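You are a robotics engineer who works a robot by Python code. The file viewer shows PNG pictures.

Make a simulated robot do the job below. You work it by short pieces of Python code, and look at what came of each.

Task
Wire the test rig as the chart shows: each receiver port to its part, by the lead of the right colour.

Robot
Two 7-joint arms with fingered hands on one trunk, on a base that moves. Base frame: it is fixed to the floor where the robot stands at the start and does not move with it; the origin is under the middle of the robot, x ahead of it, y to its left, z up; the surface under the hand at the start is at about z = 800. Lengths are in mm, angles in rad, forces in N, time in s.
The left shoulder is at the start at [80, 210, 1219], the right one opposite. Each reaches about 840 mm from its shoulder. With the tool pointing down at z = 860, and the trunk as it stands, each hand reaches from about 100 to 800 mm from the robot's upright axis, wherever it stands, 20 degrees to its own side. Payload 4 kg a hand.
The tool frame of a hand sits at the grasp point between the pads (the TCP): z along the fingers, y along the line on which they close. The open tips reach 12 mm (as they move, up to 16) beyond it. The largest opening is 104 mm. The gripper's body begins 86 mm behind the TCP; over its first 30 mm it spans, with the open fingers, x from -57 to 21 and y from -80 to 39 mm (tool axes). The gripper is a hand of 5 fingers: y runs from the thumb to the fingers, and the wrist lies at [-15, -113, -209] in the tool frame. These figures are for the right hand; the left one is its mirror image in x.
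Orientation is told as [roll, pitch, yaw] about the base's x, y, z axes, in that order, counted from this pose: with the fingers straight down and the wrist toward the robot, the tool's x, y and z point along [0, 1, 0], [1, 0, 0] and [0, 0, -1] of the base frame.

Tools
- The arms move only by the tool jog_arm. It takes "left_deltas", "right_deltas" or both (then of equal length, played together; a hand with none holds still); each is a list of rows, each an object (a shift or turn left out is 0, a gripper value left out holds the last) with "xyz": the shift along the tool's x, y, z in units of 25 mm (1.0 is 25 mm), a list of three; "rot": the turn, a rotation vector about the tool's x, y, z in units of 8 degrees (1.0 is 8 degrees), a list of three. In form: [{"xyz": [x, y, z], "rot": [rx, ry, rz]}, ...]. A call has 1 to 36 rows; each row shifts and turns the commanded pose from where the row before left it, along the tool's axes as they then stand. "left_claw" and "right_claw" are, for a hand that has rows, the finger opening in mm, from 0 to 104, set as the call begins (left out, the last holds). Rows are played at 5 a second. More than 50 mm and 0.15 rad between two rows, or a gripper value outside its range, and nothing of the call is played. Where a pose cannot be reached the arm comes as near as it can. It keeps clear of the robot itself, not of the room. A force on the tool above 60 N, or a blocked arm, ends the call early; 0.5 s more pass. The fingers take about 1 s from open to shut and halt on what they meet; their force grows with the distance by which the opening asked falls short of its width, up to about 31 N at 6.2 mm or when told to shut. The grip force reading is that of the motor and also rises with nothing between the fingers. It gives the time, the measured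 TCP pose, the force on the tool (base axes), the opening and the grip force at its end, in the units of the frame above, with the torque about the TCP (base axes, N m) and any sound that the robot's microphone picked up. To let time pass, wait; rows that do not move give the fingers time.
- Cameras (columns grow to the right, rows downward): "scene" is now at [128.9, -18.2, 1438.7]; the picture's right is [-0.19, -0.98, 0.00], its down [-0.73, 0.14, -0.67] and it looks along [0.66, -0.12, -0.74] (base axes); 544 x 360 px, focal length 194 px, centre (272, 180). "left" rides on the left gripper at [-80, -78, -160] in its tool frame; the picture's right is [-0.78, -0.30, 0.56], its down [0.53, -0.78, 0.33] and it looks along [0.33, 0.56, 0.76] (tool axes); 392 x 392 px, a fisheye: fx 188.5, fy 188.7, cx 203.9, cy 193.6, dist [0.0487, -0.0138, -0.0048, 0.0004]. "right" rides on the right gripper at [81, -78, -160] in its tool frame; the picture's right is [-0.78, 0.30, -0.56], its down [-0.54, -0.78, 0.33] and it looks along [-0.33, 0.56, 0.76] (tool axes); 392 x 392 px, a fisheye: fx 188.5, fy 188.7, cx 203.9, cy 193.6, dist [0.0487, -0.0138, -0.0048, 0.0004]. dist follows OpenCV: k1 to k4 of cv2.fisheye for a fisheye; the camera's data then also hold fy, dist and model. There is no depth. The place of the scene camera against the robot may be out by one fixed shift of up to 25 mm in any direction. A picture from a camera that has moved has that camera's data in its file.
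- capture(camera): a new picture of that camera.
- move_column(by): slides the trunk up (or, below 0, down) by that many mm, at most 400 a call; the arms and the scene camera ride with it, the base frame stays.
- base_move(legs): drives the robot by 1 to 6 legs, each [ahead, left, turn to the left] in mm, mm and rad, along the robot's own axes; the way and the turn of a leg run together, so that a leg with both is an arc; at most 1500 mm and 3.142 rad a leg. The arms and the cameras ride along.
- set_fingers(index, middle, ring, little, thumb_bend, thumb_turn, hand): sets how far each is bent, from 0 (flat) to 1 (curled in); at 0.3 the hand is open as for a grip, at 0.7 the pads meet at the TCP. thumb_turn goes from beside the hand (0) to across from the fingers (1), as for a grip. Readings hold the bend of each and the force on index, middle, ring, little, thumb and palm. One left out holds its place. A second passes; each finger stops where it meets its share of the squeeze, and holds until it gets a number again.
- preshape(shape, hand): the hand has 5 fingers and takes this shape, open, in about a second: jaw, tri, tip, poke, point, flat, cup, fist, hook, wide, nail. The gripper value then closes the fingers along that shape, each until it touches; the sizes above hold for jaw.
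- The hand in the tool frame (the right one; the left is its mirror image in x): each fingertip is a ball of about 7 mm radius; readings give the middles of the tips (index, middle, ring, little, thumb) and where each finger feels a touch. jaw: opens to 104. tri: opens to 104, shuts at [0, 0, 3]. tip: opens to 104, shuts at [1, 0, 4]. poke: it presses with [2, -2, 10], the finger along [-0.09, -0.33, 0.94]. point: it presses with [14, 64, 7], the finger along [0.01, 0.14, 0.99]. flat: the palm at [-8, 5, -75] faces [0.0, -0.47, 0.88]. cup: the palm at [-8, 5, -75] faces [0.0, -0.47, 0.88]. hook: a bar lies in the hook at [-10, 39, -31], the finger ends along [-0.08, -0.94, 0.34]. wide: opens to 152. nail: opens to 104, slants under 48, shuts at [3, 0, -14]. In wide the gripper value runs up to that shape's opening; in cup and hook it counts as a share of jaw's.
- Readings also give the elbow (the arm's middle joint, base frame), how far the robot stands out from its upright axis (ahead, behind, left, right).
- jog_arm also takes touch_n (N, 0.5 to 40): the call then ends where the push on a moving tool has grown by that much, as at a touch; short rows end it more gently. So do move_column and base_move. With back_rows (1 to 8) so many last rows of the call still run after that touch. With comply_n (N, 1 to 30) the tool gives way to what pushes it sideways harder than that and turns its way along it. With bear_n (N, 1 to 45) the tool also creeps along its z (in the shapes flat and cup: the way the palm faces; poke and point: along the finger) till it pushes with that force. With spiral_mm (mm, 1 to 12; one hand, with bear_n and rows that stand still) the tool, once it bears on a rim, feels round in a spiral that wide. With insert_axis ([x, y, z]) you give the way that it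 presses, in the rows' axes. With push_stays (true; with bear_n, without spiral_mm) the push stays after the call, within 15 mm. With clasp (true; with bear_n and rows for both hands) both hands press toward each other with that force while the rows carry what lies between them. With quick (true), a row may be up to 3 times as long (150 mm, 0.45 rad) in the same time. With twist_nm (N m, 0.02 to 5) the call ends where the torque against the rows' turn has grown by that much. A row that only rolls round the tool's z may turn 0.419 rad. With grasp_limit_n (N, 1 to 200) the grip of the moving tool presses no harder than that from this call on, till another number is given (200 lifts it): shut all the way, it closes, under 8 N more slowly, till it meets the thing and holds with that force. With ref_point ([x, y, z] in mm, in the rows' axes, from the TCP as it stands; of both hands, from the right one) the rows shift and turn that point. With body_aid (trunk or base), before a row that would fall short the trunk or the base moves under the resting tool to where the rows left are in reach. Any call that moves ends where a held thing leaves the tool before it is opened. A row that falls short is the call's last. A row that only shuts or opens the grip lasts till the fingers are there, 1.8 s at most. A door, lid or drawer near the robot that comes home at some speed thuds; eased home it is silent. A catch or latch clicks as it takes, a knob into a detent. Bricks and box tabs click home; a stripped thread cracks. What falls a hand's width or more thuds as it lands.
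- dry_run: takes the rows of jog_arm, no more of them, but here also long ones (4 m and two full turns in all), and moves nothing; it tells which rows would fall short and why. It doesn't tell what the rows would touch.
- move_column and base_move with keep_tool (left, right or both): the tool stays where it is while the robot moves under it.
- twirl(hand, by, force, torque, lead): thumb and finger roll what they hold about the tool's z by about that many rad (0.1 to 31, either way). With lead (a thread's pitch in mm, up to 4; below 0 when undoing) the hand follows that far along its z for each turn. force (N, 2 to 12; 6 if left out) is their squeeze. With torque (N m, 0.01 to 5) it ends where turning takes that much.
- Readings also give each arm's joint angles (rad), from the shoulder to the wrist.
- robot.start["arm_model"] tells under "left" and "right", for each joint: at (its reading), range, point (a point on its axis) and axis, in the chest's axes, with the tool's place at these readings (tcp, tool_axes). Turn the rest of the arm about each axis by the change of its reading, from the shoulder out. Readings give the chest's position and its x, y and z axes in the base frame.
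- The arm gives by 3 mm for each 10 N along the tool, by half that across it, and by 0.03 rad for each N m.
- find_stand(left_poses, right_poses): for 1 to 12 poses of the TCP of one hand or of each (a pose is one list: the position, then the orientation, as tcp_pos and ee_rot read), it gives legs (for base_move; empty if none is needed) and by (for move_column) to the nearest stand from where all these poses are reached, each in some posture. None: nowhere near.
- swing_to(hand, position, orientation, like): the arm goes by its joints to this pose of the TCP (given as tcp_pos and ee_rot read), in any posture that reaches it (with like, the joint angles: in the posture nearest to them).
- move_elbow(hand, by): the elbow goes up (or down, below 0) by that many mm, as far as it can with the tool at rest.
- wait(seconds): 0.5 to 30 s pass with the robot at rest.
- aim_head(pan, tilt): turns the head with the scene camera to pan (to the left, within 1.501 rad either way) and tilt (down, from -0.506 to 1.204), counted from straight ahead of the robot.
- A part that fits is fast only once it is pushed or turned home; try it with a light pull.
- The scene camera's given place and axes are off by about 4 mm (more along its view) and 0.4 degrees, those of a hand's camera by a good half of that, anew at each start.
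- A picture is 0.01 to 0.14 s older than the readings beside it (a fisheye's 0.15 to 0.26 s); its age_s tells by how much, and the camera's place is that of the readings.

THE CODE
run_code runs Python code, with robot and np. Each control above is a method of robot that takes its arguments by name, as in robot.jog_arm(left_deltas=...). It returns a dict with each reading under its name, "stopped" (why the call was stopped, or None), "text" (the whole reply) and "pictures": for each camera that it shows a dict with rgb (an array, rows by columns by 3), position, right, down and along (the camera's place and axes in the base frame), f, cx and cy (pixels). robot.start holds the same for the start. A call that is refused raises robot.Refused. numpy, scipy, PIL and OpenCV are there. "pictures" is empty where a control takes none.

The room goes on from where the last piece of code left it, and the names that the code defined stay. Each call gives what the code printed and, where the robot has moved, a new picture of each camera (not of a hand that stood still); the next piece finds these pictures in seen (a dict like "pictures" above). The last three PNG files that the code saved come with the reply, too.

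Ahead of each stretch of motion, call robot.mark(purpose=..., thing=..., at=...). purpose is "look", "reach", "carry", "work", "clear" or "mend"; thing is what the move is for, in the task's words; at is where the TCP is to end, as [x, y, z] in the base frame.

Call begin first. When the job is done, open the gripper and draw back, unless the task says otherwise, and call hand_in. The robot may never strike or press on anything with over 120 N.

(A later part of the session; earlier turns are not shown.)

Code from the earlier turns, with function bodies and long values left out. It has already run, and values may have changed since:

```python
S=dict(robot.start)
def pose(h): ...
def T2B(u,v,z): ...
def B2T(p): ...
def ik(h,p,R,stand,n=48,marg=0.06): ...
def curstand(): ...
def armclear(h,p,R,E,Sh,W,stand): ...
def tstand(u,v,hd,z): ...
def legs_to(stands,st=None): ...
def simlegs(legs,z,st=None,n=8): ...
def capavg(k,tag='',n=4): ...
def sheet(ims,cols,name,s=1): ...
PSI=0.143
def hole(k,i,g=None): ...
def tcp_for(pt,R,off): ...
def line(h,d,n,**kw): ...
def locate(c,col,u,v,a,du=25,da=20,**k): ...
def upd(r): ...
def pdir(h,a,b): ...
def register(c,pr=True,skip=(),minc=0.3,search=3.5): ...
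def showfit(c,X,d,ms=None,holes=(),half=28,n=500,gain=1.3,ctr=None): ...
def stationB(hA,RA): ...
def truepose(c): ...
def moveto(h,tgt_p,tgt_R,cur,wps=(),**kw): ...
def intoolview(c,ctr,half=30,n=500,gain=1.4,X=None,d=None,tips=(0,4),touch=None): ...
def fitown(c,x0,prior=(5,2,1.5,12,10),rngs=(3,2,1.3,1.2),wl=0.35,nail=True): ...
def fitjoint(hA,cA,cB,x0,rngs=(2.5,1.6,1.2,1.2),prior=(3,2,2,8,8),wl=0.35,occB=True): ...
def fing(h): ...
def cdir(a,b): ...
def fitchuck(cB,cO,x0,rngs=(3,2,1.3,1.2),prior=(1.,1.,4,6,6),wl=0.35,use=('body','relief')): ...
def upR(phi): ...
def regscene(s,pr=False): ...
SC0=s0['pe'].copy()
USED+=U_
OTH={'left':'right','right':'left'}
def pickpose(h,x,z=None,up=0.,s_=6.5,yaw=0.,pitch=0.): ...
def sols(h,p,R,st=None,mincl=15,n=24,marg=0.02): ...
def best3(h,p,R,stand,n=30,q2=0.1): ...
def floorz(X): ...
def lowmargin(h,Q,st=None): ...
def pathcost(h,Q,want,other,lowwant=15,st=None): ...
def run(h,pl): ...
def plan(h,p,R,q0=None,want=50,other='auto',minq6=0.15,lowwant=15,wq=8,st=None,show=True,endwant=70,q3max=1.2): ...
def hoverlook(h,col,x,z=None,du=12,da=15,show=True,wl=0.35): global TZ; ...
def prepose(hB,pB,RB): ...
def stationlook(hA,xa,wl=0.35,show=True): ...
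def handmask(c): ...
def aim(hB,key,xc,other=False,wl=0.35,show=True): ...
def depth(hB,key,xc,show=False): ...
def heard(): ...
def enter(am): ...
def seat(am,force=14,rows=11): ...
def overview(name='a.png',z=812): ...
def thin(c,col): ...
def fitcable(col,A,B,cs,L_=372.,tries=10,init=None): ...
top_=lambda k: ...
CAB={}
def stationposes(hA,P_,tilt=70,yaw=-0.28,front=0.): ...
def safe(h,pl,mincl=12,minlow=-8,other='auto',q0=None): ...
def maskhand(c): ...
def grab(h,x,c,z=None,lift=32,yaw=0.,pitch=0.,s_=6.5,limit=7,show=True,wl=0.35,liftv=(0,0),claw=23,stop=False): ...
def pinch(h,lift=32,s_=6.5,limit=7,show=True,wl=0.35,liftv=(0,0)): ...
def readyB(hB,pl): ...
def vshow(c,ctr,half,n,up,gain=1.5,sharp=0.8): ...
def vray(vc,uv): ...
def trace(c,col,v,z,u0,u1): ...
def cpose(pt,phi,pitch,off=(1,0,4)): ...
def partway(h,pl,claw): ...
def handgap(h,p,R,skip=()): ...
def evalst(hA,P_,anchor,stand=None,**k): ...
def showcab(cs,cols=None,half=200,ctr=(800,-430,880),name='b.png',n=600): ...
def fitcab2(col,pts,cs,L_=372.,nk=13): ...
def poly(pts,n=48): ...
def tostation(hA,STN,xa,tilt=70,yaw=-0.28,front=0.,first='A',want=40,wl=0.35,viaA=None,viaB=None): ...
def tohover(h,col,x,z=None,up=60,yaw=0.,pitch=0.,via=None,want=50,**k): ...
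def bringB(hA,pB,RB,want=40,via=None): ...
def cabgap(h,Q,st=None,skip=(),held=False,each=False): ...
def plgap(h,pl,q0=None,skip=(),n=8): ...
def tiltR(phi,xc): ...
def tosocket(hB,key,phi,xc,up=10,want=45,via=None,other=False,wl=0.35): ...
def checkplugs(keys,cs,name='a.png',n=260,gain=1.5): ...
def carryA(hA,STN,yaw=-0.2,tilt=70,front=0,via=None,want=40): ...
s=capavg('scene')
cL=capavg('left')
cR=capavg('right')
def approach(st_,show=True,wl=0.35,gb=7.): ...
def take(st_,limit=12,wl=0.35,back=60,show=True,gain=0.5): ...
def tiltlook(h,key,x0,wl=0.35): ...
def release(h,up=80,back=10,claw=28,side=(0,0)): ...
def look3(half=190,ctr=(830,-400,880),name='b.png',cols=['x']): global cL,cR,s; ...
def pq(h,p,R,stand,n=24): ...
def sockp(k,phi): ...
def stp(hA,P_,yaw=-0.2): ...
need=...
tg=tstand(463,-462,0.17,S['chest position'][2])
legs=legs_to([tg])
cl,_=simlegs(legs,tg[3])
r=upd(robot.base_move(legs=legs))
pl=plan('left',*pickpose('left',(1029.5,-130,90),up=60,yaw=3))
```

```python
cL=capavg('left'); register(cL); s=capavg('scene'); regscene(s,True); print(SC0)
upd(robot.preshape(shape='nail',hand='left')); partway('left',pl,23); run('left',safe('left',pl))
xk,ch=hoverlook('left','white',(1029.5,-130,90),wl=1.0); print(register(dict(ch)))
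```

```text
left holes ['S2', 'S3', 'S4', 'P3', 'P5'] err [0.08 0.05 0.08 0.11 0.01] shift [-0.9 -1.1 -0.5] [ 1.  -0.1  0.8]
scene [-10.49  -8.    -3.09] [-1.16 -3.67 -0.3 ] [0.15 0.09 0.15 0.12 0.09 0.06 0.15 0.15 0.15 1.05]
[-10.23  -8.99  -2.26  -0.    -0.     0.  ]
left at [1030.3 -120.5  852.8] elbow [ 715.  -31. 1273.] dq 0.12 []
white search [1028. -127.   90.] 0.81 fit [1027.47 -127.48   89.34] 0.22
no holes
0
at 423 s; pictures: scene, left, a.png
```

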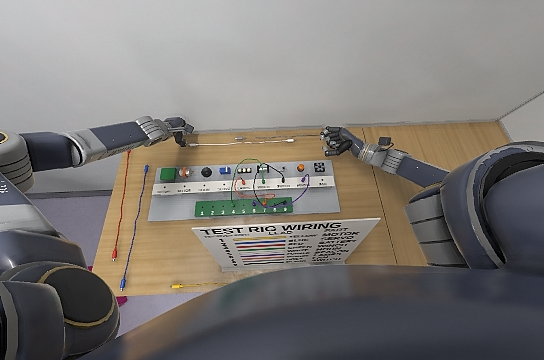

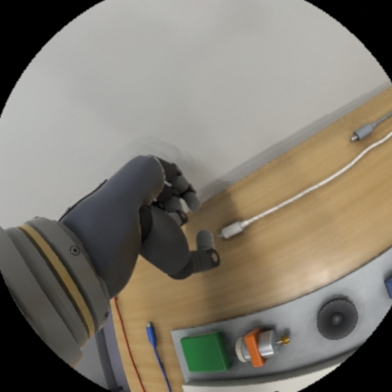

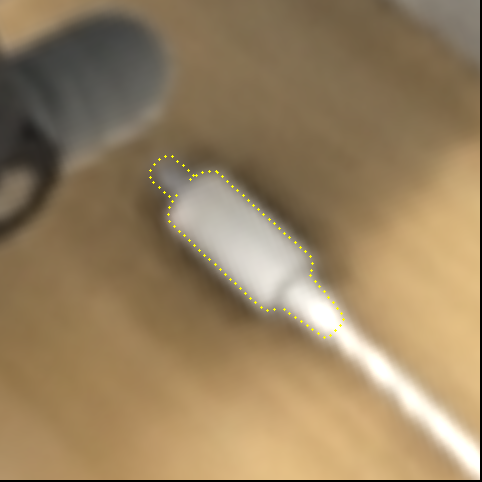

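```python
xa=grab('left',xk,ch,yaw=3,s_=6.5,wl=1.0,liftv=(-22,-10),lift=40)
pB,RB=carryA('left',(955,-245,935),yaw=-0.15); look3(ctr=(950,-350,880),name='a.png')
pl=plan('right',*prepose('right',pB,RB),want=40); plgap('right',pl)
```

```text
down [1048.25 -121.92  805.95 1011.56 -123.08  807.14] [3.7, 0.1, 0.0, 0.1, 0.3, 0.0] [-0.02, 0.24, 1.36]
shut [7.1, 0.1, 0.1, 0.0, 4.4, 0.1] 9.4
left tips [-4.4, 10.0, -14.0]  [-2.6, -12.3, -13.8] touch [[-3.1, 5.2, -14.7], None, None, None, [-3.5, -6.6, -13.6]] ff [5.6, 0.0, 0.1, 0.0, 5.5, 0.0] w 7.4 gf 6.9 F [-0.8, 1.2, 0.8]
own [-12.52  -4.64 -17.29  -2.8    1.92] sd [0.8 1.  1.8 7.7 4.1] rms 0.17
direct q [ 0.67  0.59 -0.8   0.72  1.82 -1.28 -0.53] E [ 599. -120. 1072.] cl [45. 40. 44. 54. 65. 75. 82. 57.] low [23. 23. 20. 19. 25. 24. 42. 48.] [[1008.0, -138.0, 834.0], [996.0, -167.0, 833.0], [978.0, -209.0, 845.0], [965.0, -245.0, 876.0]]
left at [ 953.5 -256.7  921.3] elbow [ 593. -123. 1068.] dq 0.03 []
left tips [-4.4, 10.0, -14.0]  [-2.6, -12.3, -13.8] touch [[-3.0, 4.5, -13.7], None, None, None, [-2.3, -7.3, -13.9]] ff [5.5, 0.0, 0.0, 0.1, 5.3, 0.0] w 7.4 gf 7.0 F [-0.2, 0.5, 0.0]
no holes
via [ 0.78  1.24 -2.02  1.36 -0.42  0.43  1.77] q [ 0.22  1.25 -1.9   0.99 -0.57  0.37  1.84] E [ 865. -690. 1241.] cl [ 89. 100.  74.  63.  58.  46.  41.  32.] low [ 51.  73.  78. 112. 143. 140. 139. 140.] [[931.0, -608.0, 938.0], [955.0, -528.0, 941.0], [967.0, -422.0, 966.0], [992.0, -363.0, 958.0], [1003.0, -294.0, 957.0]]
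at 433 s; pictures: scene, left, b.png, a.png
```

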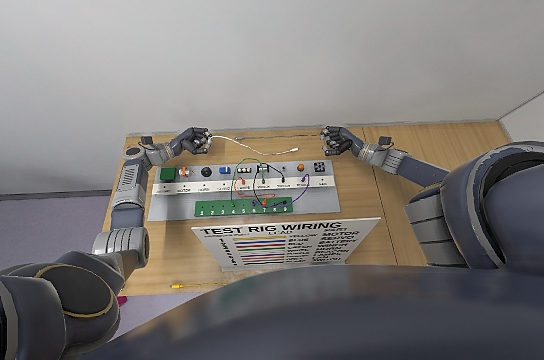

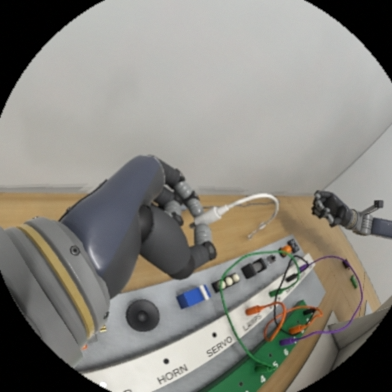

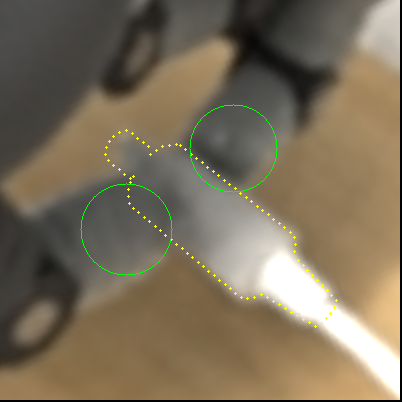

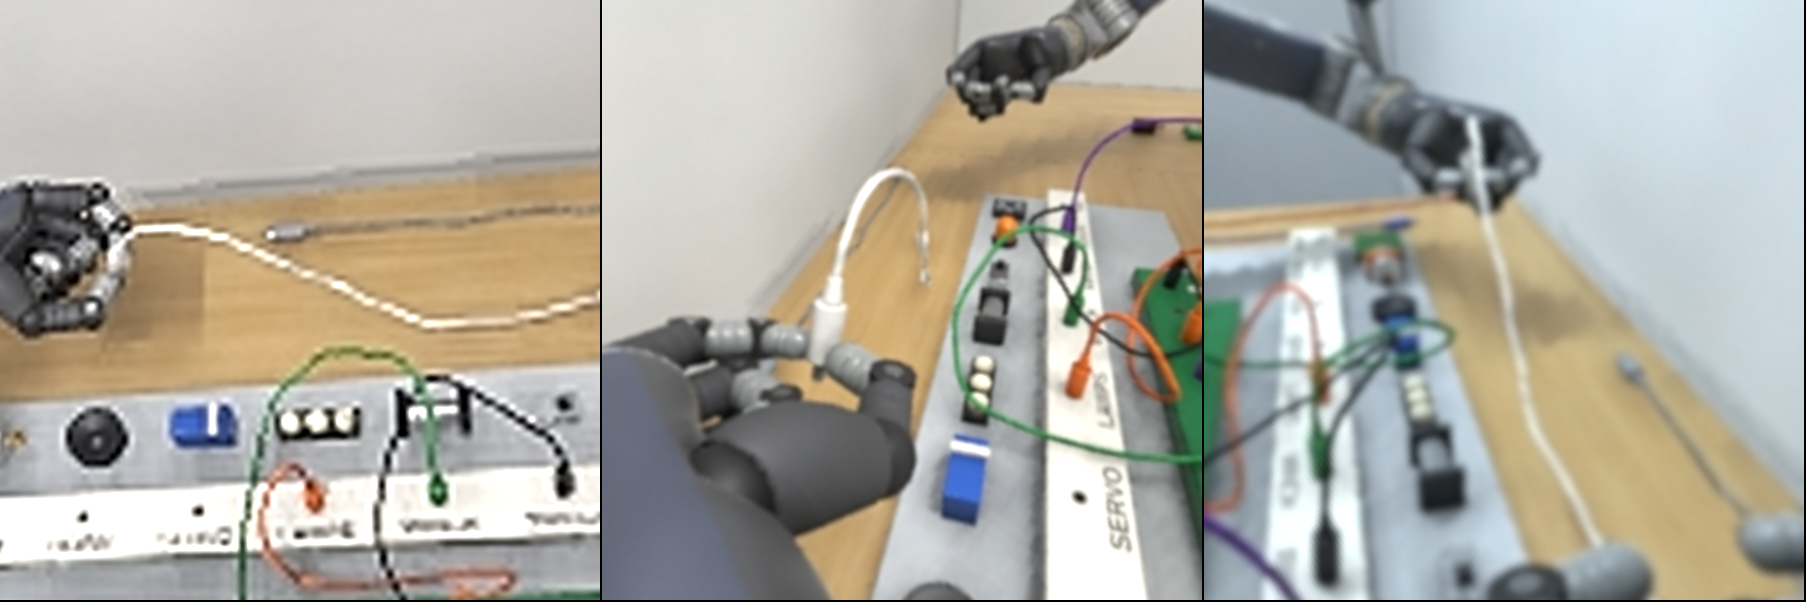

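```python
bringB('left',pB,RB); st_=stationlook('left',np.array([-10.5,-2.3,-14.3,-2,1]),wl=1.0)
```

```text
via [ 0.81  1.25 -2.05  1.35 -0.43  0.51  1.94] q [ 0.22  1.25 -1.9   0.99 -0.57  0.37  1.84] E [ 865. -690. 1241.] cl [ 89. 105.  83.  72.  63.  48.  40.  32.] low [ 51.  74.  78.  91. 123. 135. 136. 140.] [[929.0, -609.0, 939.0], [945.0, -534.0, 941.0], [952.0, -439.0, 959.0], [984.0, -375.0, 953.0], [1001.0, -297.0, 955.0]]
right at [1002.4 -269.6  955.8] elbow [ 863. -692. 1245.] dq 0.03 []
own [-11.68  -3.5  -13.65  -2.28   1.34] sd [0.6 0.7 1.2 5.7 3.1] rms 0.15
joint [-10.82  -1.59 -11.01   6.84   7.96] sd [0.3 0.2 0.3 1.6 0.9] rms 0.35
holes 3 5 in B [49.63  4.88 24.26] [-0.14 -0.12  0.98]
at 442 s; pictures: scene, right, a.png
```

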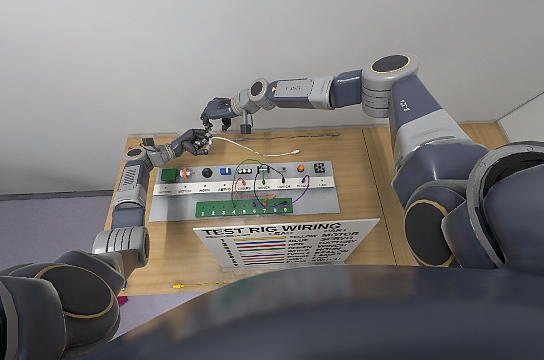

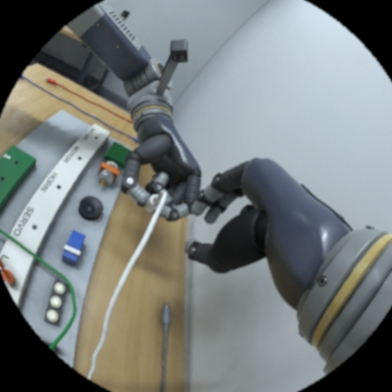

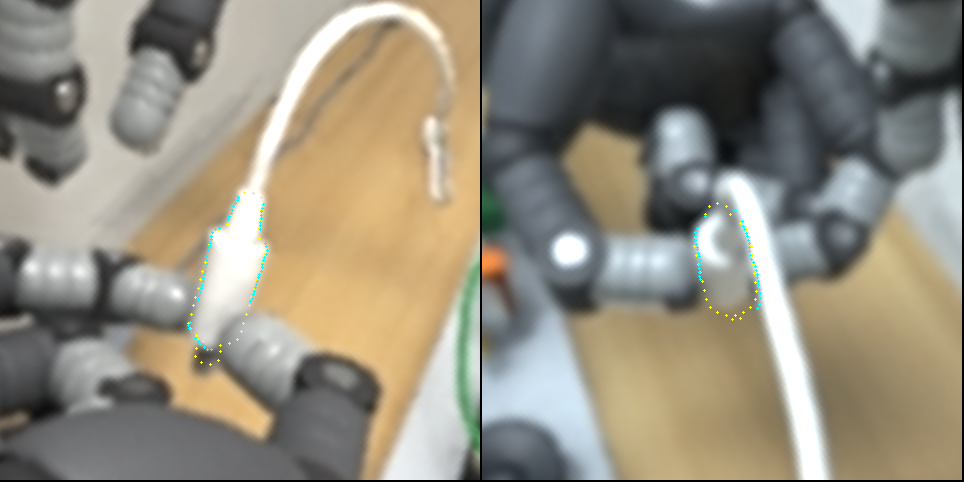

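```python
cA,cB=st_['cA'],st_['cB']; xa=fitown(cA,np.array([-10.5,-1.8,-13.2,-1,1]),prior=(3,0.6,0.5,3,4),wl=1.0)
p,R=truepose(cA); X=p+R@xa[:3]; d=R@pdir('left',*xa[3:]); cur=truepose(cB); print(cur[1].T@(X-cur[0]),cur[1].T@d)
sheet([showfit(c_,X,d,None,n=560,half=32,ctr=X-4*d,gain=1.0) for c_ in(cA,cB)],2,'a.png')
```

```text
own [-11.41  -3.15 -13.1   -1.84   1.75] sd [0.3 0.3 0.5 2.7 1.5] rms 0.18
[51.21  6.96 23.69] [-0.03  0.03  1.  ]
at 442 s; pictures: a.png
```

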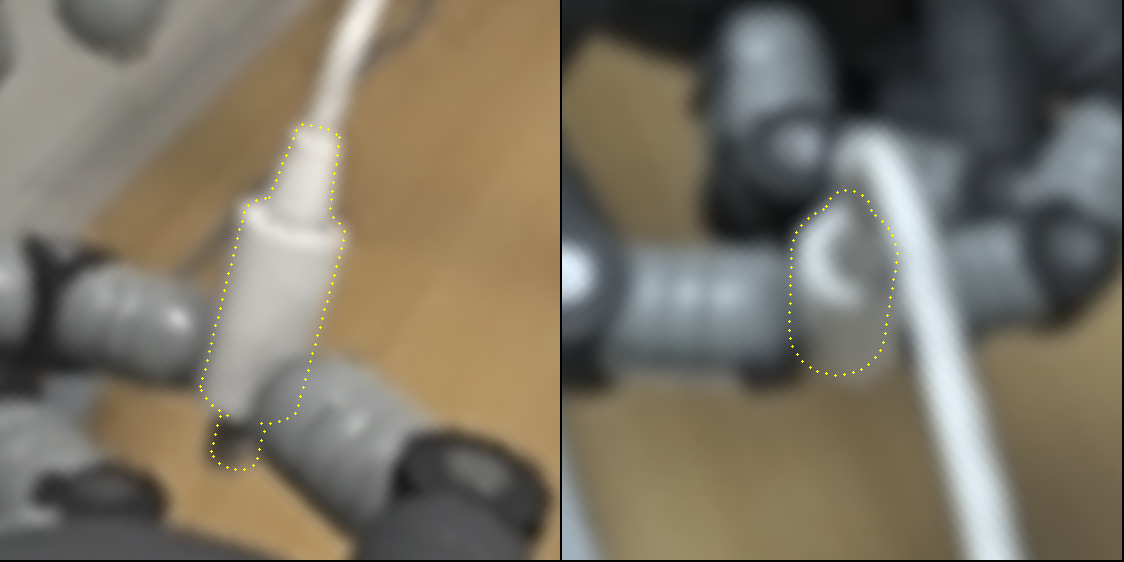

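```python
X=X+T2B(0.7,-0.8,0)+0.6*cur[1][:,1]*0; st_.update(X=X,d=d,xa=xa,cur=cur); st_=approach(st_,wl=1.0)
cA=capavg('left'); cB=capavg('right'); register(cA,pr=False); register(cB,pr=False); p,R=truepose(cB)
sheet([showfit(c_,p+R@[0,1.8,10.5],R[:,2],None,n=480,half=28,ctr=p+R@[0,1.8,6],gain=1.2) for c_ in(cA,cB)],2,'b.png')
```

```text
joint [-10.07  -1.57 -12.39   1.8    6.99] sd [0.3 0.2 0.2 1.3 0.9] rms 0.37
in B [-1.1   1.6  14.24] [-0.1  -0.06  0.99] ffA [5.4, 0.0, 0.0, 0.0, 5.5, 0.0] ffB [0.0, 0.0, 0.1, 0.1, 0.1, 0.0] elbow [ 862. -693. 1244.]
at 444 s; pictures: scene, right, a.png, b.png
```

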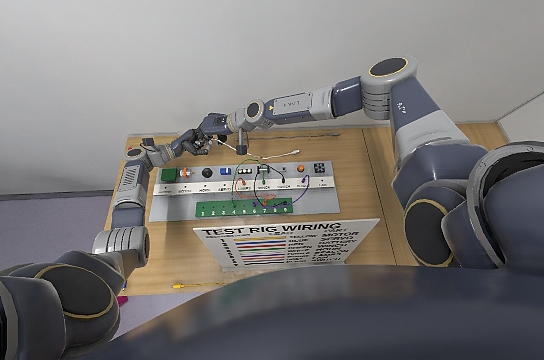

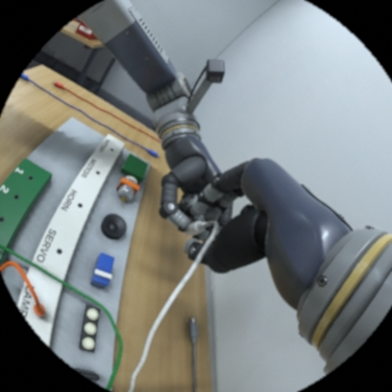

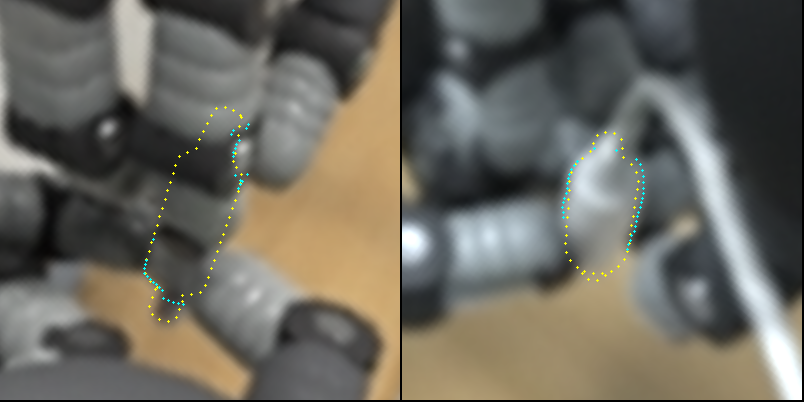

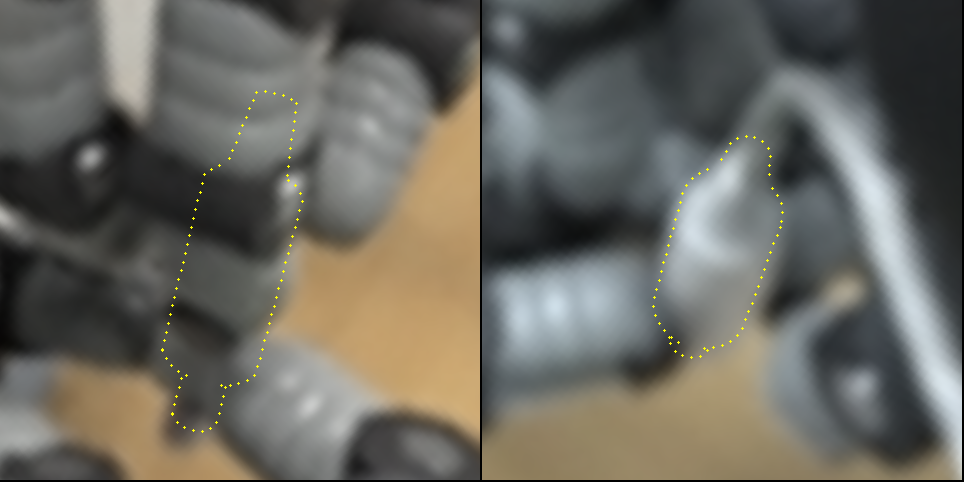

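```python
st_['inB']=np.array([-0.6,2.2,11.9]); st_['dB']=np.array([0,0,1.]); xc=take(st_,wl=1.0,gain=0.9,back=110)
```

```text
err [-0.6  0.4  1.4]
right tips [9.8, 7.7, 5.5] [-9.4, 8.9, 4.7] [-0.6, -8.5, 3.4] touch [[4.5, 5.9, 5.7], [-4.6, 5.9, 5.0], None, None, [0.0, -4.2, 2.3]] ff [5.4, 4.9, 0.1, 0.0, 9.0, 0.0] w 0.7 gf 8.7 F [-0.04, 0.09, 0.31]
right tips [9.8, 7.7, 5.5] [-9.4, 8.9, 4.7] [-0.6, -8.5, 3.4] touch [[5.2, 6.0, 3.9], [-4.6, 5.5, 5.2], None, None, [-0.3, -3.9, 3.7]] ff [5.2, 5.4, 0.0, 0.0, 8.7, 0.0] w 0.6 gf 8.5 F [-0.5, 0.0, 0.1]
chuck [-0.18  0.67 10.75 -1.03  2.56] sd [0.3 0.3 0.3 1.6 1.8] rms 0.19 tip in tool [-0.54  1.56 30.73]
at 450 s; pictures: scene, right, left, b.png
```

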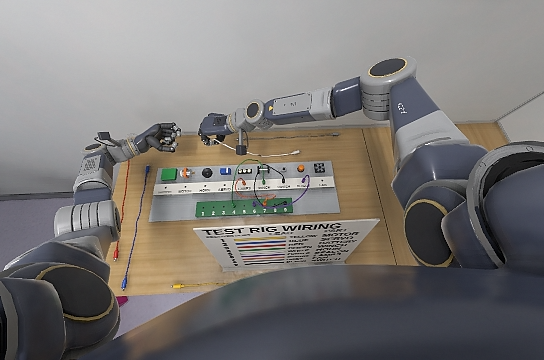

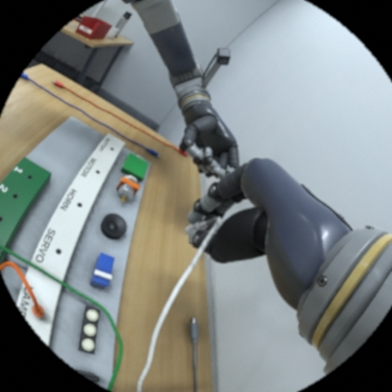

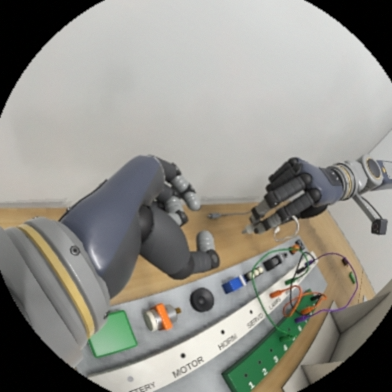

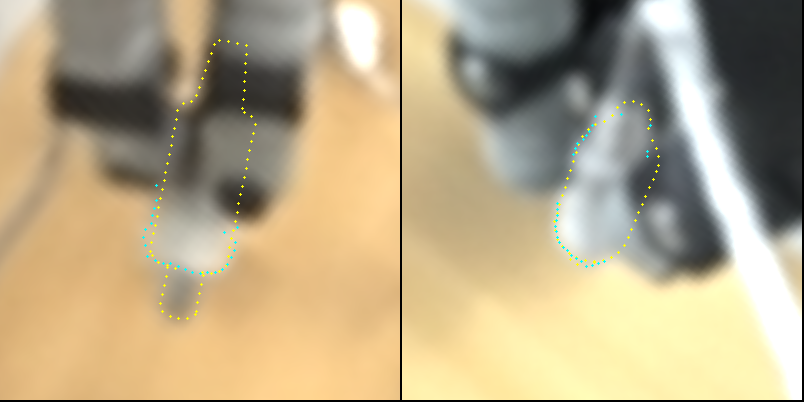

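```python
am=tosocket('right',('S',3),118,xc,want=40,other=True,wl=1.0); s=overview('b.png')
```

```text
direct q [-0.36  1.21 -2.01  0.64 -0.76  0.73  1.86] E [ 832. -530. 1237.] cl [87. 66. 56. 50. 40. 46. 59. 72.] low [90. 56. 43. 31. 20. 11.  3. -4.] [[932.0, -239.0, 932.0], [906.0, -223.0, 911.0], [881.0, -211.0, 893.0], [857.0, -204.0, 878.0]]
right at [ 832.7 -200.2  865.2] elbow [ 837. -531. 1242.] dq 0.04 []
right tips [9.8, 7.7, 5.5] [-9.4, 8.9, 4.7] [-0.6, -8.5, 3.4] touch [[5.6, 6.0, 4.3], [-5.0, 6.5, 4.9], None, None, [0.0, -3.6, 3.5]] ff [5.3, 5.4, 0.1, 0.0, 8.5, 0.1] w 0.6 gf 8.4 F [-0.2, -0.4, -0.4]
right holes ['S4', 'P1', 'P5'] err [0.14 0.12 0.1 ] shift [-0.2 -0.6 -0.1] [ 0.2 -0.4  0.7]
chuck [ 0.12  0.86 13.14 -1.66 -0.34] sd [0.7 0.7 1.5 2.1 1.9] rms 0.22 tip in tool [-0.46  0.75 33.13]
tip-hole: kept [-1.17  1.78  9.06] refit [-0.86  0.9   6.7 ] axis [ 0.03 -0.04 -1.  ] hole seen off [ 0.38  0.28 -0.  ] 0.88
at 452 s; pictures: scene, right, a.png, b.png
```

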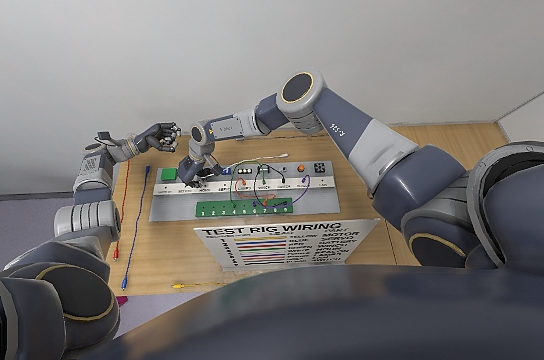

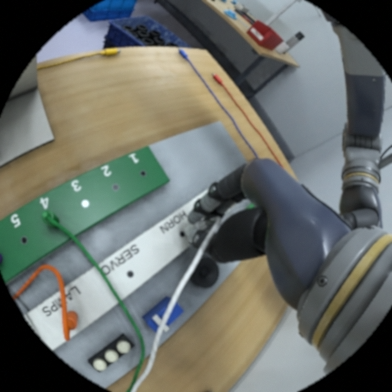

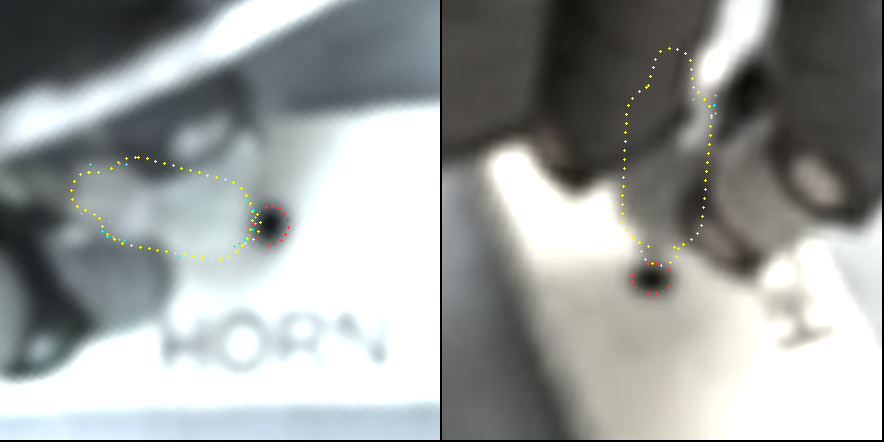

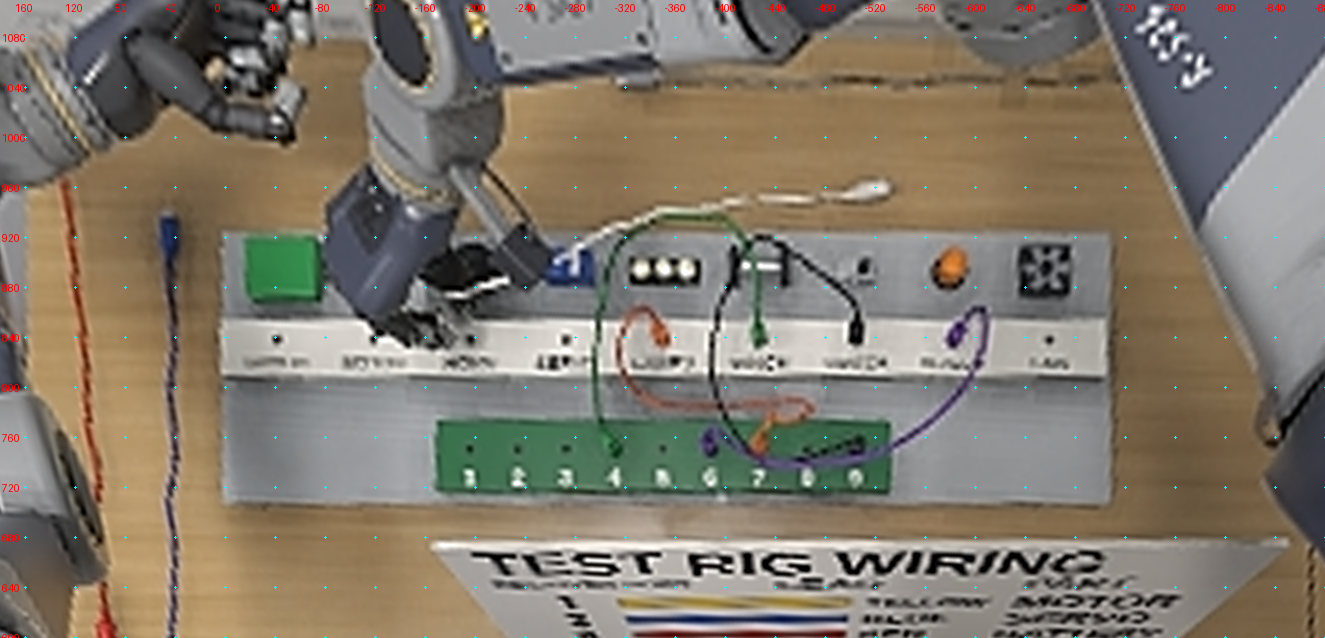

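```python
am['err']=T2B(-1.4,1.2,8.8); am['xc']=xc; t=enter(am); fing('right')
x_,e,d=tiltlook('right',('S',3),xc,wl=1.0)
if np.hypot(*d[:2])<0.16 and t[2]<-1.5: ok,t=seat(am); fing('right')
```

```text
tip-hole [ 0.17  0.76 -4.12] holes 4 F [0.6, 0.1, 4.9] ff [6.5, 5.4, 0.0, 0.0, 12.7, 0.0] [] | None
right tips [9.6, 8.2, 3.8] [-9.4, 8.9, 4.7] [0.2, -8.1, 3.3] touch [[6.5, 5.5, 3.7], [-5.2, 6.6, 3.3], None, None, [-0.1, -2.7, 3.7]] ff [6.5, 5.4, 0.0, 0.0, 12.7, 0.0] w 1.4 gf 11.3 F [0.6, 0.1, 4.9]
chuck [ 3.3   1.06 11.07  9.13  3.95] sd [0.8 0.8 1.7 2.8 2.1] rms 0.29 tip in tool [ 6.47  2.43 30.77]
tip [-6.47 -1.77 -3.97] axis [-0.17 -0.06 -0.98]
at 455 s; pictures: scene, right, a.png
```

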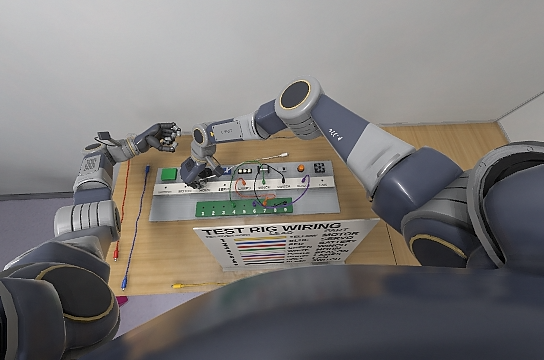

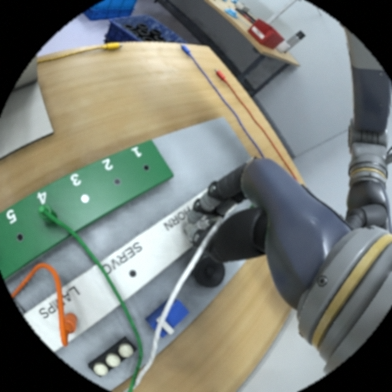

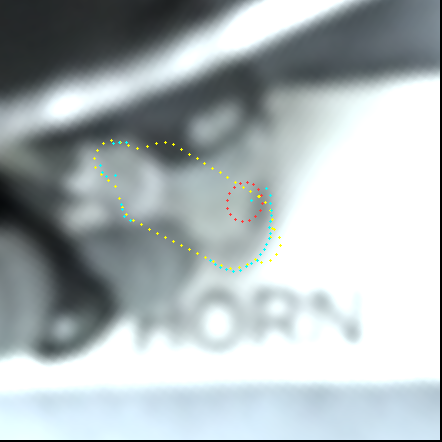

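```python
ok,t=seat(am); fing('right')
```

```text
tip-hole [ 0.41  1.19 -6.67] holes 4 F [-0.21, -2.08, 12.51] ff [9.2, 6.7, 0.1, 0.0, 15.0, 0.0] [] | None
right tips [9.8, 7.1, 4.0] [-10.1, 7.5, 2.6] [0.2, -8.1, 3.3] touch [[5.8, 6.0, 4.0], [-5.2, 6.0, 3.3], None, None, [0.1, -3.1, 3.1]] ff [9.2, 6.7, 0.1, 0.0, 15.0, 0.0] w 0.9 gf 11.9 F [-0.21, -2.08, 12.51]
at 461 s; pictures: scene
```

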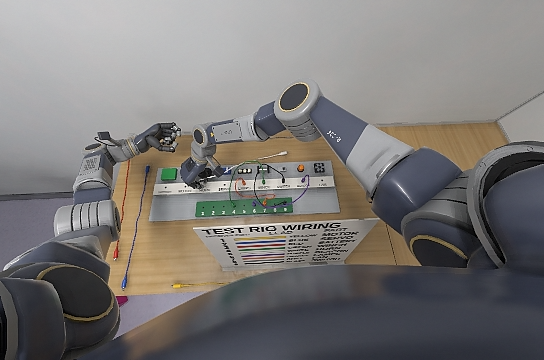

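```python
line('right',T2B(-0.4,-2.0,0.8),2); print(S['right_ft_force'],heard()); ok,t=seat(am,force=15,rows=8); fing('right')
```

```text
[0.7, -0.1, 11.2] []
tip-hole [  0.68  -0.55 -11.39] holes 4 F [0.16, -0.77, 11.86] ff [9.9, 7.9, 0.0, 0.0, 14.9, 0.1] ['heard: snap'] | None
right tips [9.8, 7.1, 4.0] [-10.1, 7.5, 2.6] [0.2, -8.1, 3.3] touch [[6.1, 6.0, 4.2], [-5.6, 5.9, 4.9], None, None, [0.1, -2.6, 3.3]] ff [9.9, 7.9, 0.0, 0.0, 14.9, 0.1] w 1.1 gf 12.0 F [0.16, -0.77, 11.86]
at 467 s; pictures: scene, right
```

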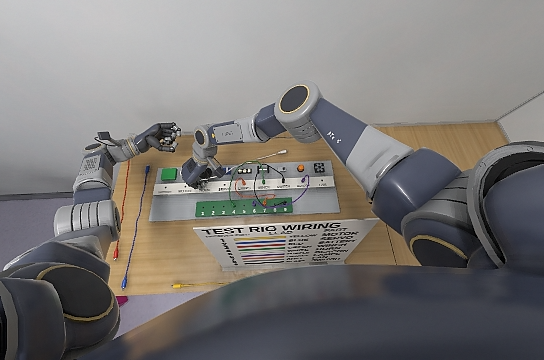

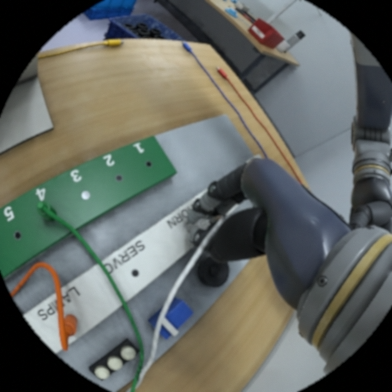

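```python
USED.append(('S',3)); release('right',up=80,back=35,claw=26); look3(ctr=(900,-330,870)); s=overview('a.png')
```

```text
F [-0.2, -0.8, 0.0] [0.0, 0.0, 0.0, 0.0, 0.0, 0.1]
at 472 s; pictures: scene, right, b.png, a.png
```

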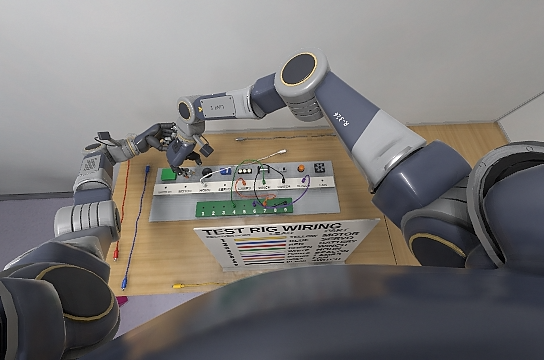

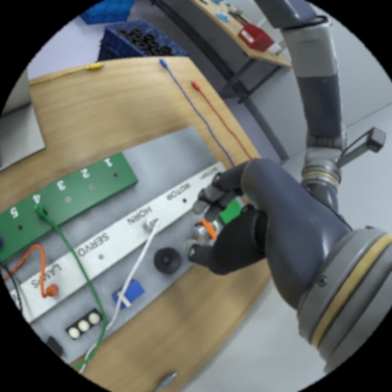

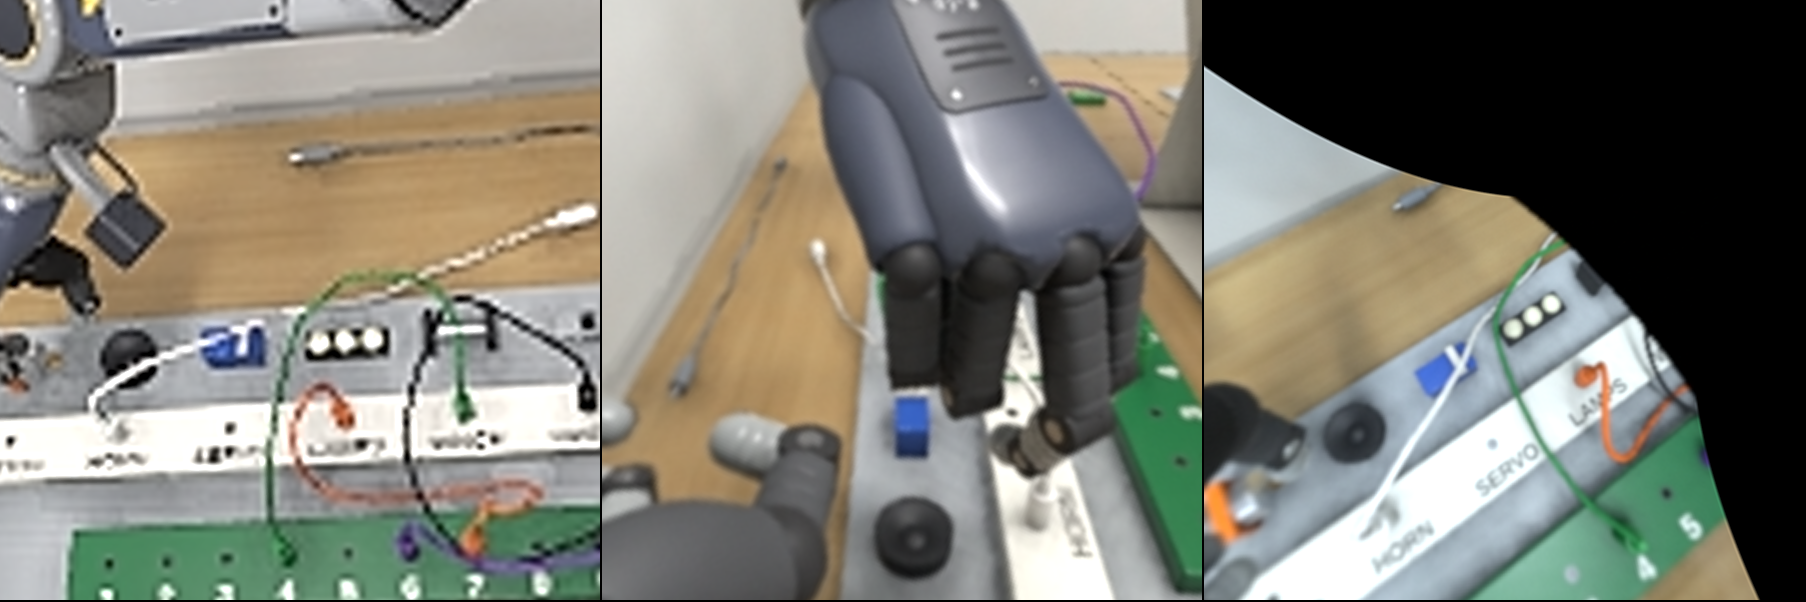

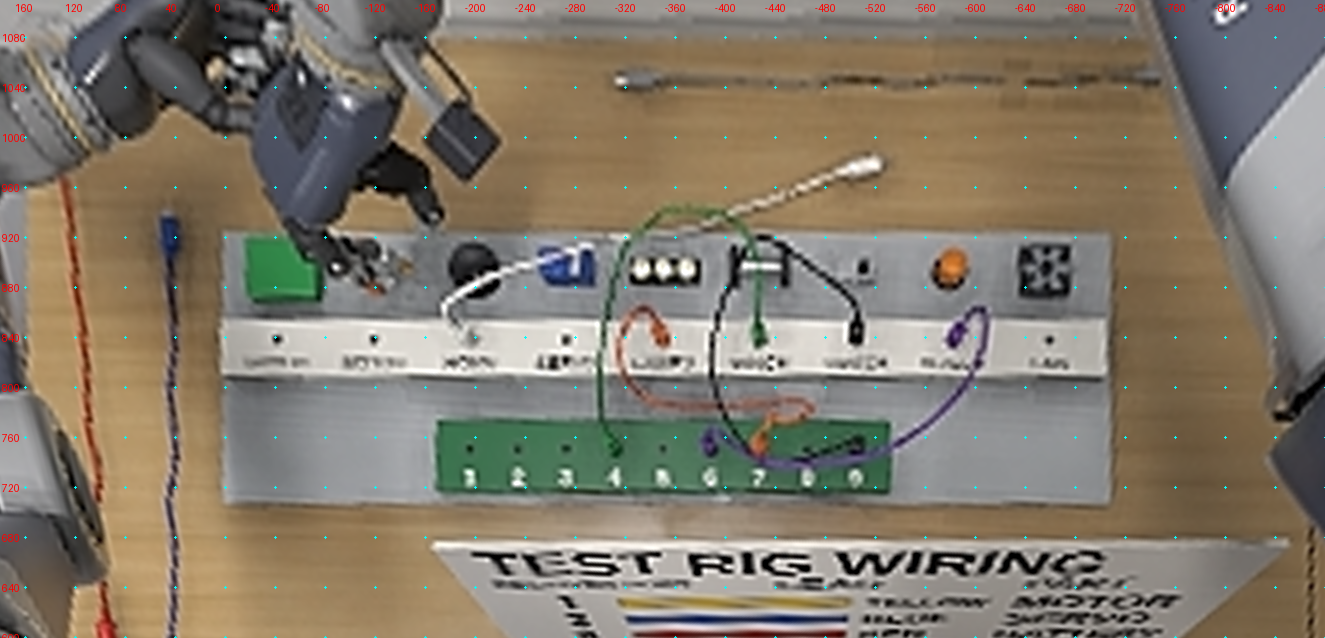

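```python
CAB['green']=poly([('P',4),(790,-303,846),(840,-305,845),(890,-322,855),(912,-365,872),(898,-408,882),(865,-426,888),(840,-428,882),('S',6)])
CAB['white']=poly([('S',3),(836,-190,885),(858,-200,885),(888,-250,850),(912,-320,818),(935,-400,806),(973,-488,805)])
for P_ in [(960,-320,940),(950,-300,945)]: evalst('right',P_,top_(('S',3)),tilt=70,yaw=-0.2)
x0=(981,-510,-72); robot.mark(purpose='reach',thing='the second plug of the white lead',at=list(pickpose('right',x0)[0]))
pl=plan('right',*pickpose('right',x0,up=60)); plgap('right',pl)
```

```text
(960, -320, 940) {'tilt': 70, 'yaw': -0.2} clA 61 clB 95 49 gapA 41 gapB 93 138 need 277 wallB 42
(950, -300, 945) {'tilt': 70, 'yaw': -0.2} clA 66 clB 105 59 gapA 39 gapB 101 138 need 266 wallB 52
via [ 0.18  1.52 -2.43  1.41  0.02  0.06  1.6 ] q [ 0.47  1.37 -2.46  1.47  0.29 -0.62  1.94] E [ 860. -758. 1294.] cl [ 45.  59.  80. 124. 125.  88.  66.  61.] low [56. 62. 58. 46. 30. 18. 30. 27.] [[864.0, -193.0, 930.0], [882.0, -243.0, 931.0], [895.0, -349.0, 909.0], [948.0, -405.0, 885.0], [982.0, -486.0, 862.0]]
   gap green [120 119 114 105  92  77  60  43  28  14  11  22  41  60  77  95 108]
at 472 s; pictures: none, as the robot has not moved
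```

```python
upd(robot.preshape(shape='nail',hand='right'))
pl=plan('right',T2B(925,-370,935),upR(55),want=45); pl+=plan('right',*pickpose('right',x0,up=60),q0=pl[-1][2]); plgap('right',pl)
partway('right',pl,23); run('right',safe('right',pl)); xk,ch=hoverlook('right','white',x0,wl=1.0)
```

```text
direct q [ 0.17  1.63 -2.42  1.56  0.54 -0.35  1.55] E [ 878. -669. 1370.] cl [ 45.  53.  65.  64.  68.  85. 115. 111.] low [ 71.  89. 103. 112. 113. 107.  95.  81.] [[860.0, -173.0, 946.0], [873.0, -174.0, 968.0], [896.0, -205.0, 974.0], [919.0, -269.0, 960.0]]
direct q [ 0.52  1.34 -2.41  1.47  0.3  -0.64  1.85] E [ 853. -771. 1282.] cl [111.  98.  87.  77.  70.  65.  62.  61.] low [81. 69. 60. 57. 45. 38. 34. 27.] [[939.0, -390.0, 924.0], [956.0, -421.0, 905.0], [970.0, -453.0, 888.0], [980.0, -485.0, 871.0]]
right at [ 985.2 -519.1  853.1] elbow [ 839. -790. 1264.] dq 0.12 []
white search [ 982.5 -514.5  -77. ] 0.87 fit [ 982.23 -513.65  -77.26] 0.13
at 479 s; pictures: scene, right, a.png
```

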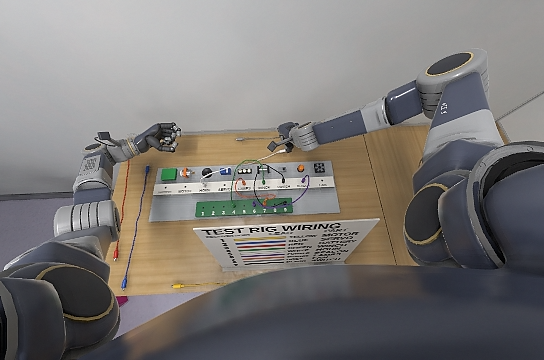

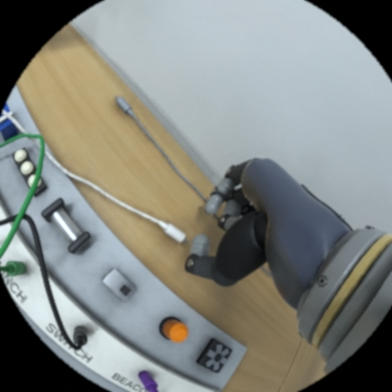

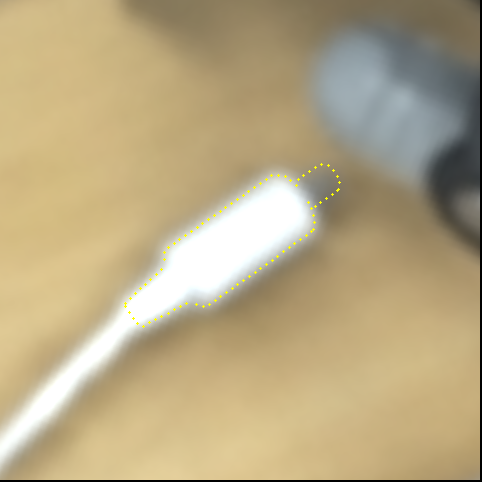

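```python
xa=grab('right',xk,ch,s_=5.3,wl=1.0,liftv=(0,10),lift=40); CAB.pop('white')
pB,RB=carryA('right',(957,-312,945)); look3(ctr=(910,-290,890),name='a.png')
```

```text
down [1002.51 -513.56  805.83  964.97 -522.98  806.95] [2.8, 0.0, 0.1, 0.0, 0.4, 0.0] [-0.01, 0.2, 0.66]
shut [8.7, 0.0, 0.0, 0.0, 5.3, 0.1] 7.8
right tips [3.0, 10.4, -13.7]  [1.6, -13.2, -15.2] touch [[2.8, 4.8, -14.2], None, None, None, [3.3, -7.2, -13.8]] ff [5.8, 0.0, 0.1, 0.1, 5.8, 0.1] w 7.2 gf 6.8 F [0.0, 0.8, -0.1]
own [  7.46  -2.8  -14.92   2.71   6.24] sd [0.7 0.7 1.3 4.3 2.1] rms 0.19
via [ 0.57  1.11 -2.11  1.39  0.36 -0.61  1.66] q [ 0.6   0.73 -1.84  1.14  0.52  0.22  1.63] E [ 758. -761. 1118.] cl [67. 67. 67. 67. 74. 85. 85. 63.] low [-0.  5. 11. 18. 17. 26. 42. 69.] [[983.0, -500.0, 837.0], [981.0, -468.0, 847.0], [979.0, -437.0, 860.0], [956.0, -356.0, 874.0], [954.0, -307.0, 916.0]]
   gap green [84 88 84 78 74 68 61 55 49 29 14 10 16 27 39 43 45]
right at [ 956.8 -301.2  932.4] elbow [ 755. -761. 1120.] dq 0.02 []
right tips [3.0, 10.4, -13.7]  [2.4, -13.5, -16.4] touch [[2.6, 5.1, -13.9], None, None, None, [3.0, -7.4, -13.4]] ff [5.6, 0.0, 0.0, 0.1, 5.5, 0.0] w 7.2 gf 7.1 F [-0.6, -0.1, 0.1]
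at 488 s; pictures: scene, right, b.png, a.png
```

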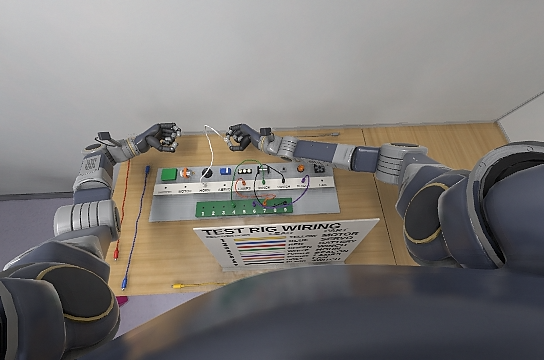

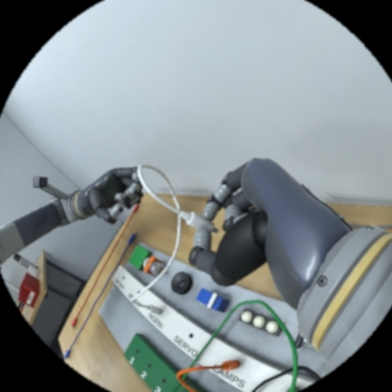

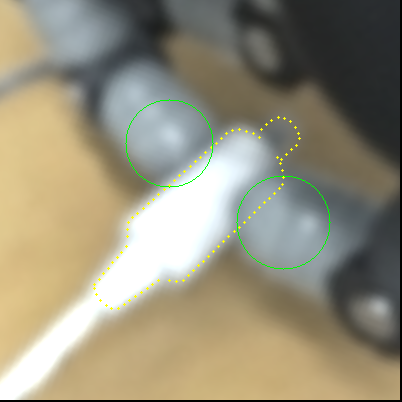

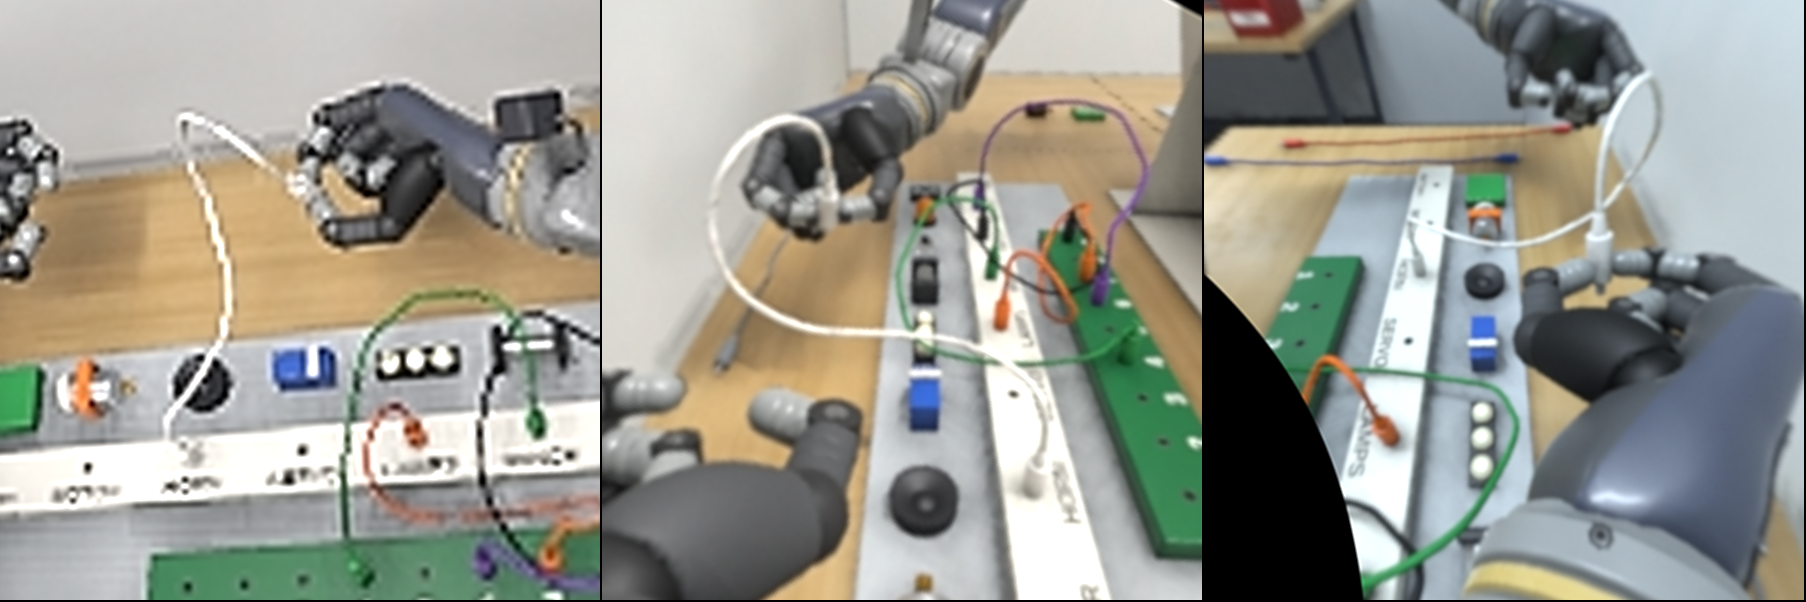

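```python
evalst('right',(955,-425,958),top_(('S',3)),tilt=70,yaw=-0.2,front=8)
pB,RB=carryA('right',(955,-425,958),front=8); look3(ctr=(910,-330,900),name='a.png')
```

```text
(955, -425, 958) {'tilt': 70, 'yaw': -0.2, 'front': 8} clA 64 clB 131 87 gapA 57 gapB 82 122 need 356 wallB 60
direct q [ 0.92  0.91 -2.15  1.23  0.5   0.51  1.64] E [ 747. -837. 1162.] cl [63. 68. 68. 68. 67. 67. 66. 66.] low [64. 71. 72. 73. 74. 74. 73. 73.] [[956.0, -315.0, 938.0], [960.0, -338.0, 942.0], [962.0, -362.0, 944.0], [960.0, -387.0, 946.0]]
right at [ 955.9 -414.1  944.6] elbow [ 739. -841. 1160.] dq 0.04 []
right tips [3.7, 8.2, -13.7]  [3.7, -13.4, -15.2] touch [[2.4, 4.3, -12.7], None, None, None, [3.7, -7.8, -14.2]] ff [5.0, 0.0, 0.0, 0.0, 4.9, 0.0] w 7.3 gf 7.3 F [0.8, 0.6, -0.8]
at 490 s; pictures: scene, right, a.png
```

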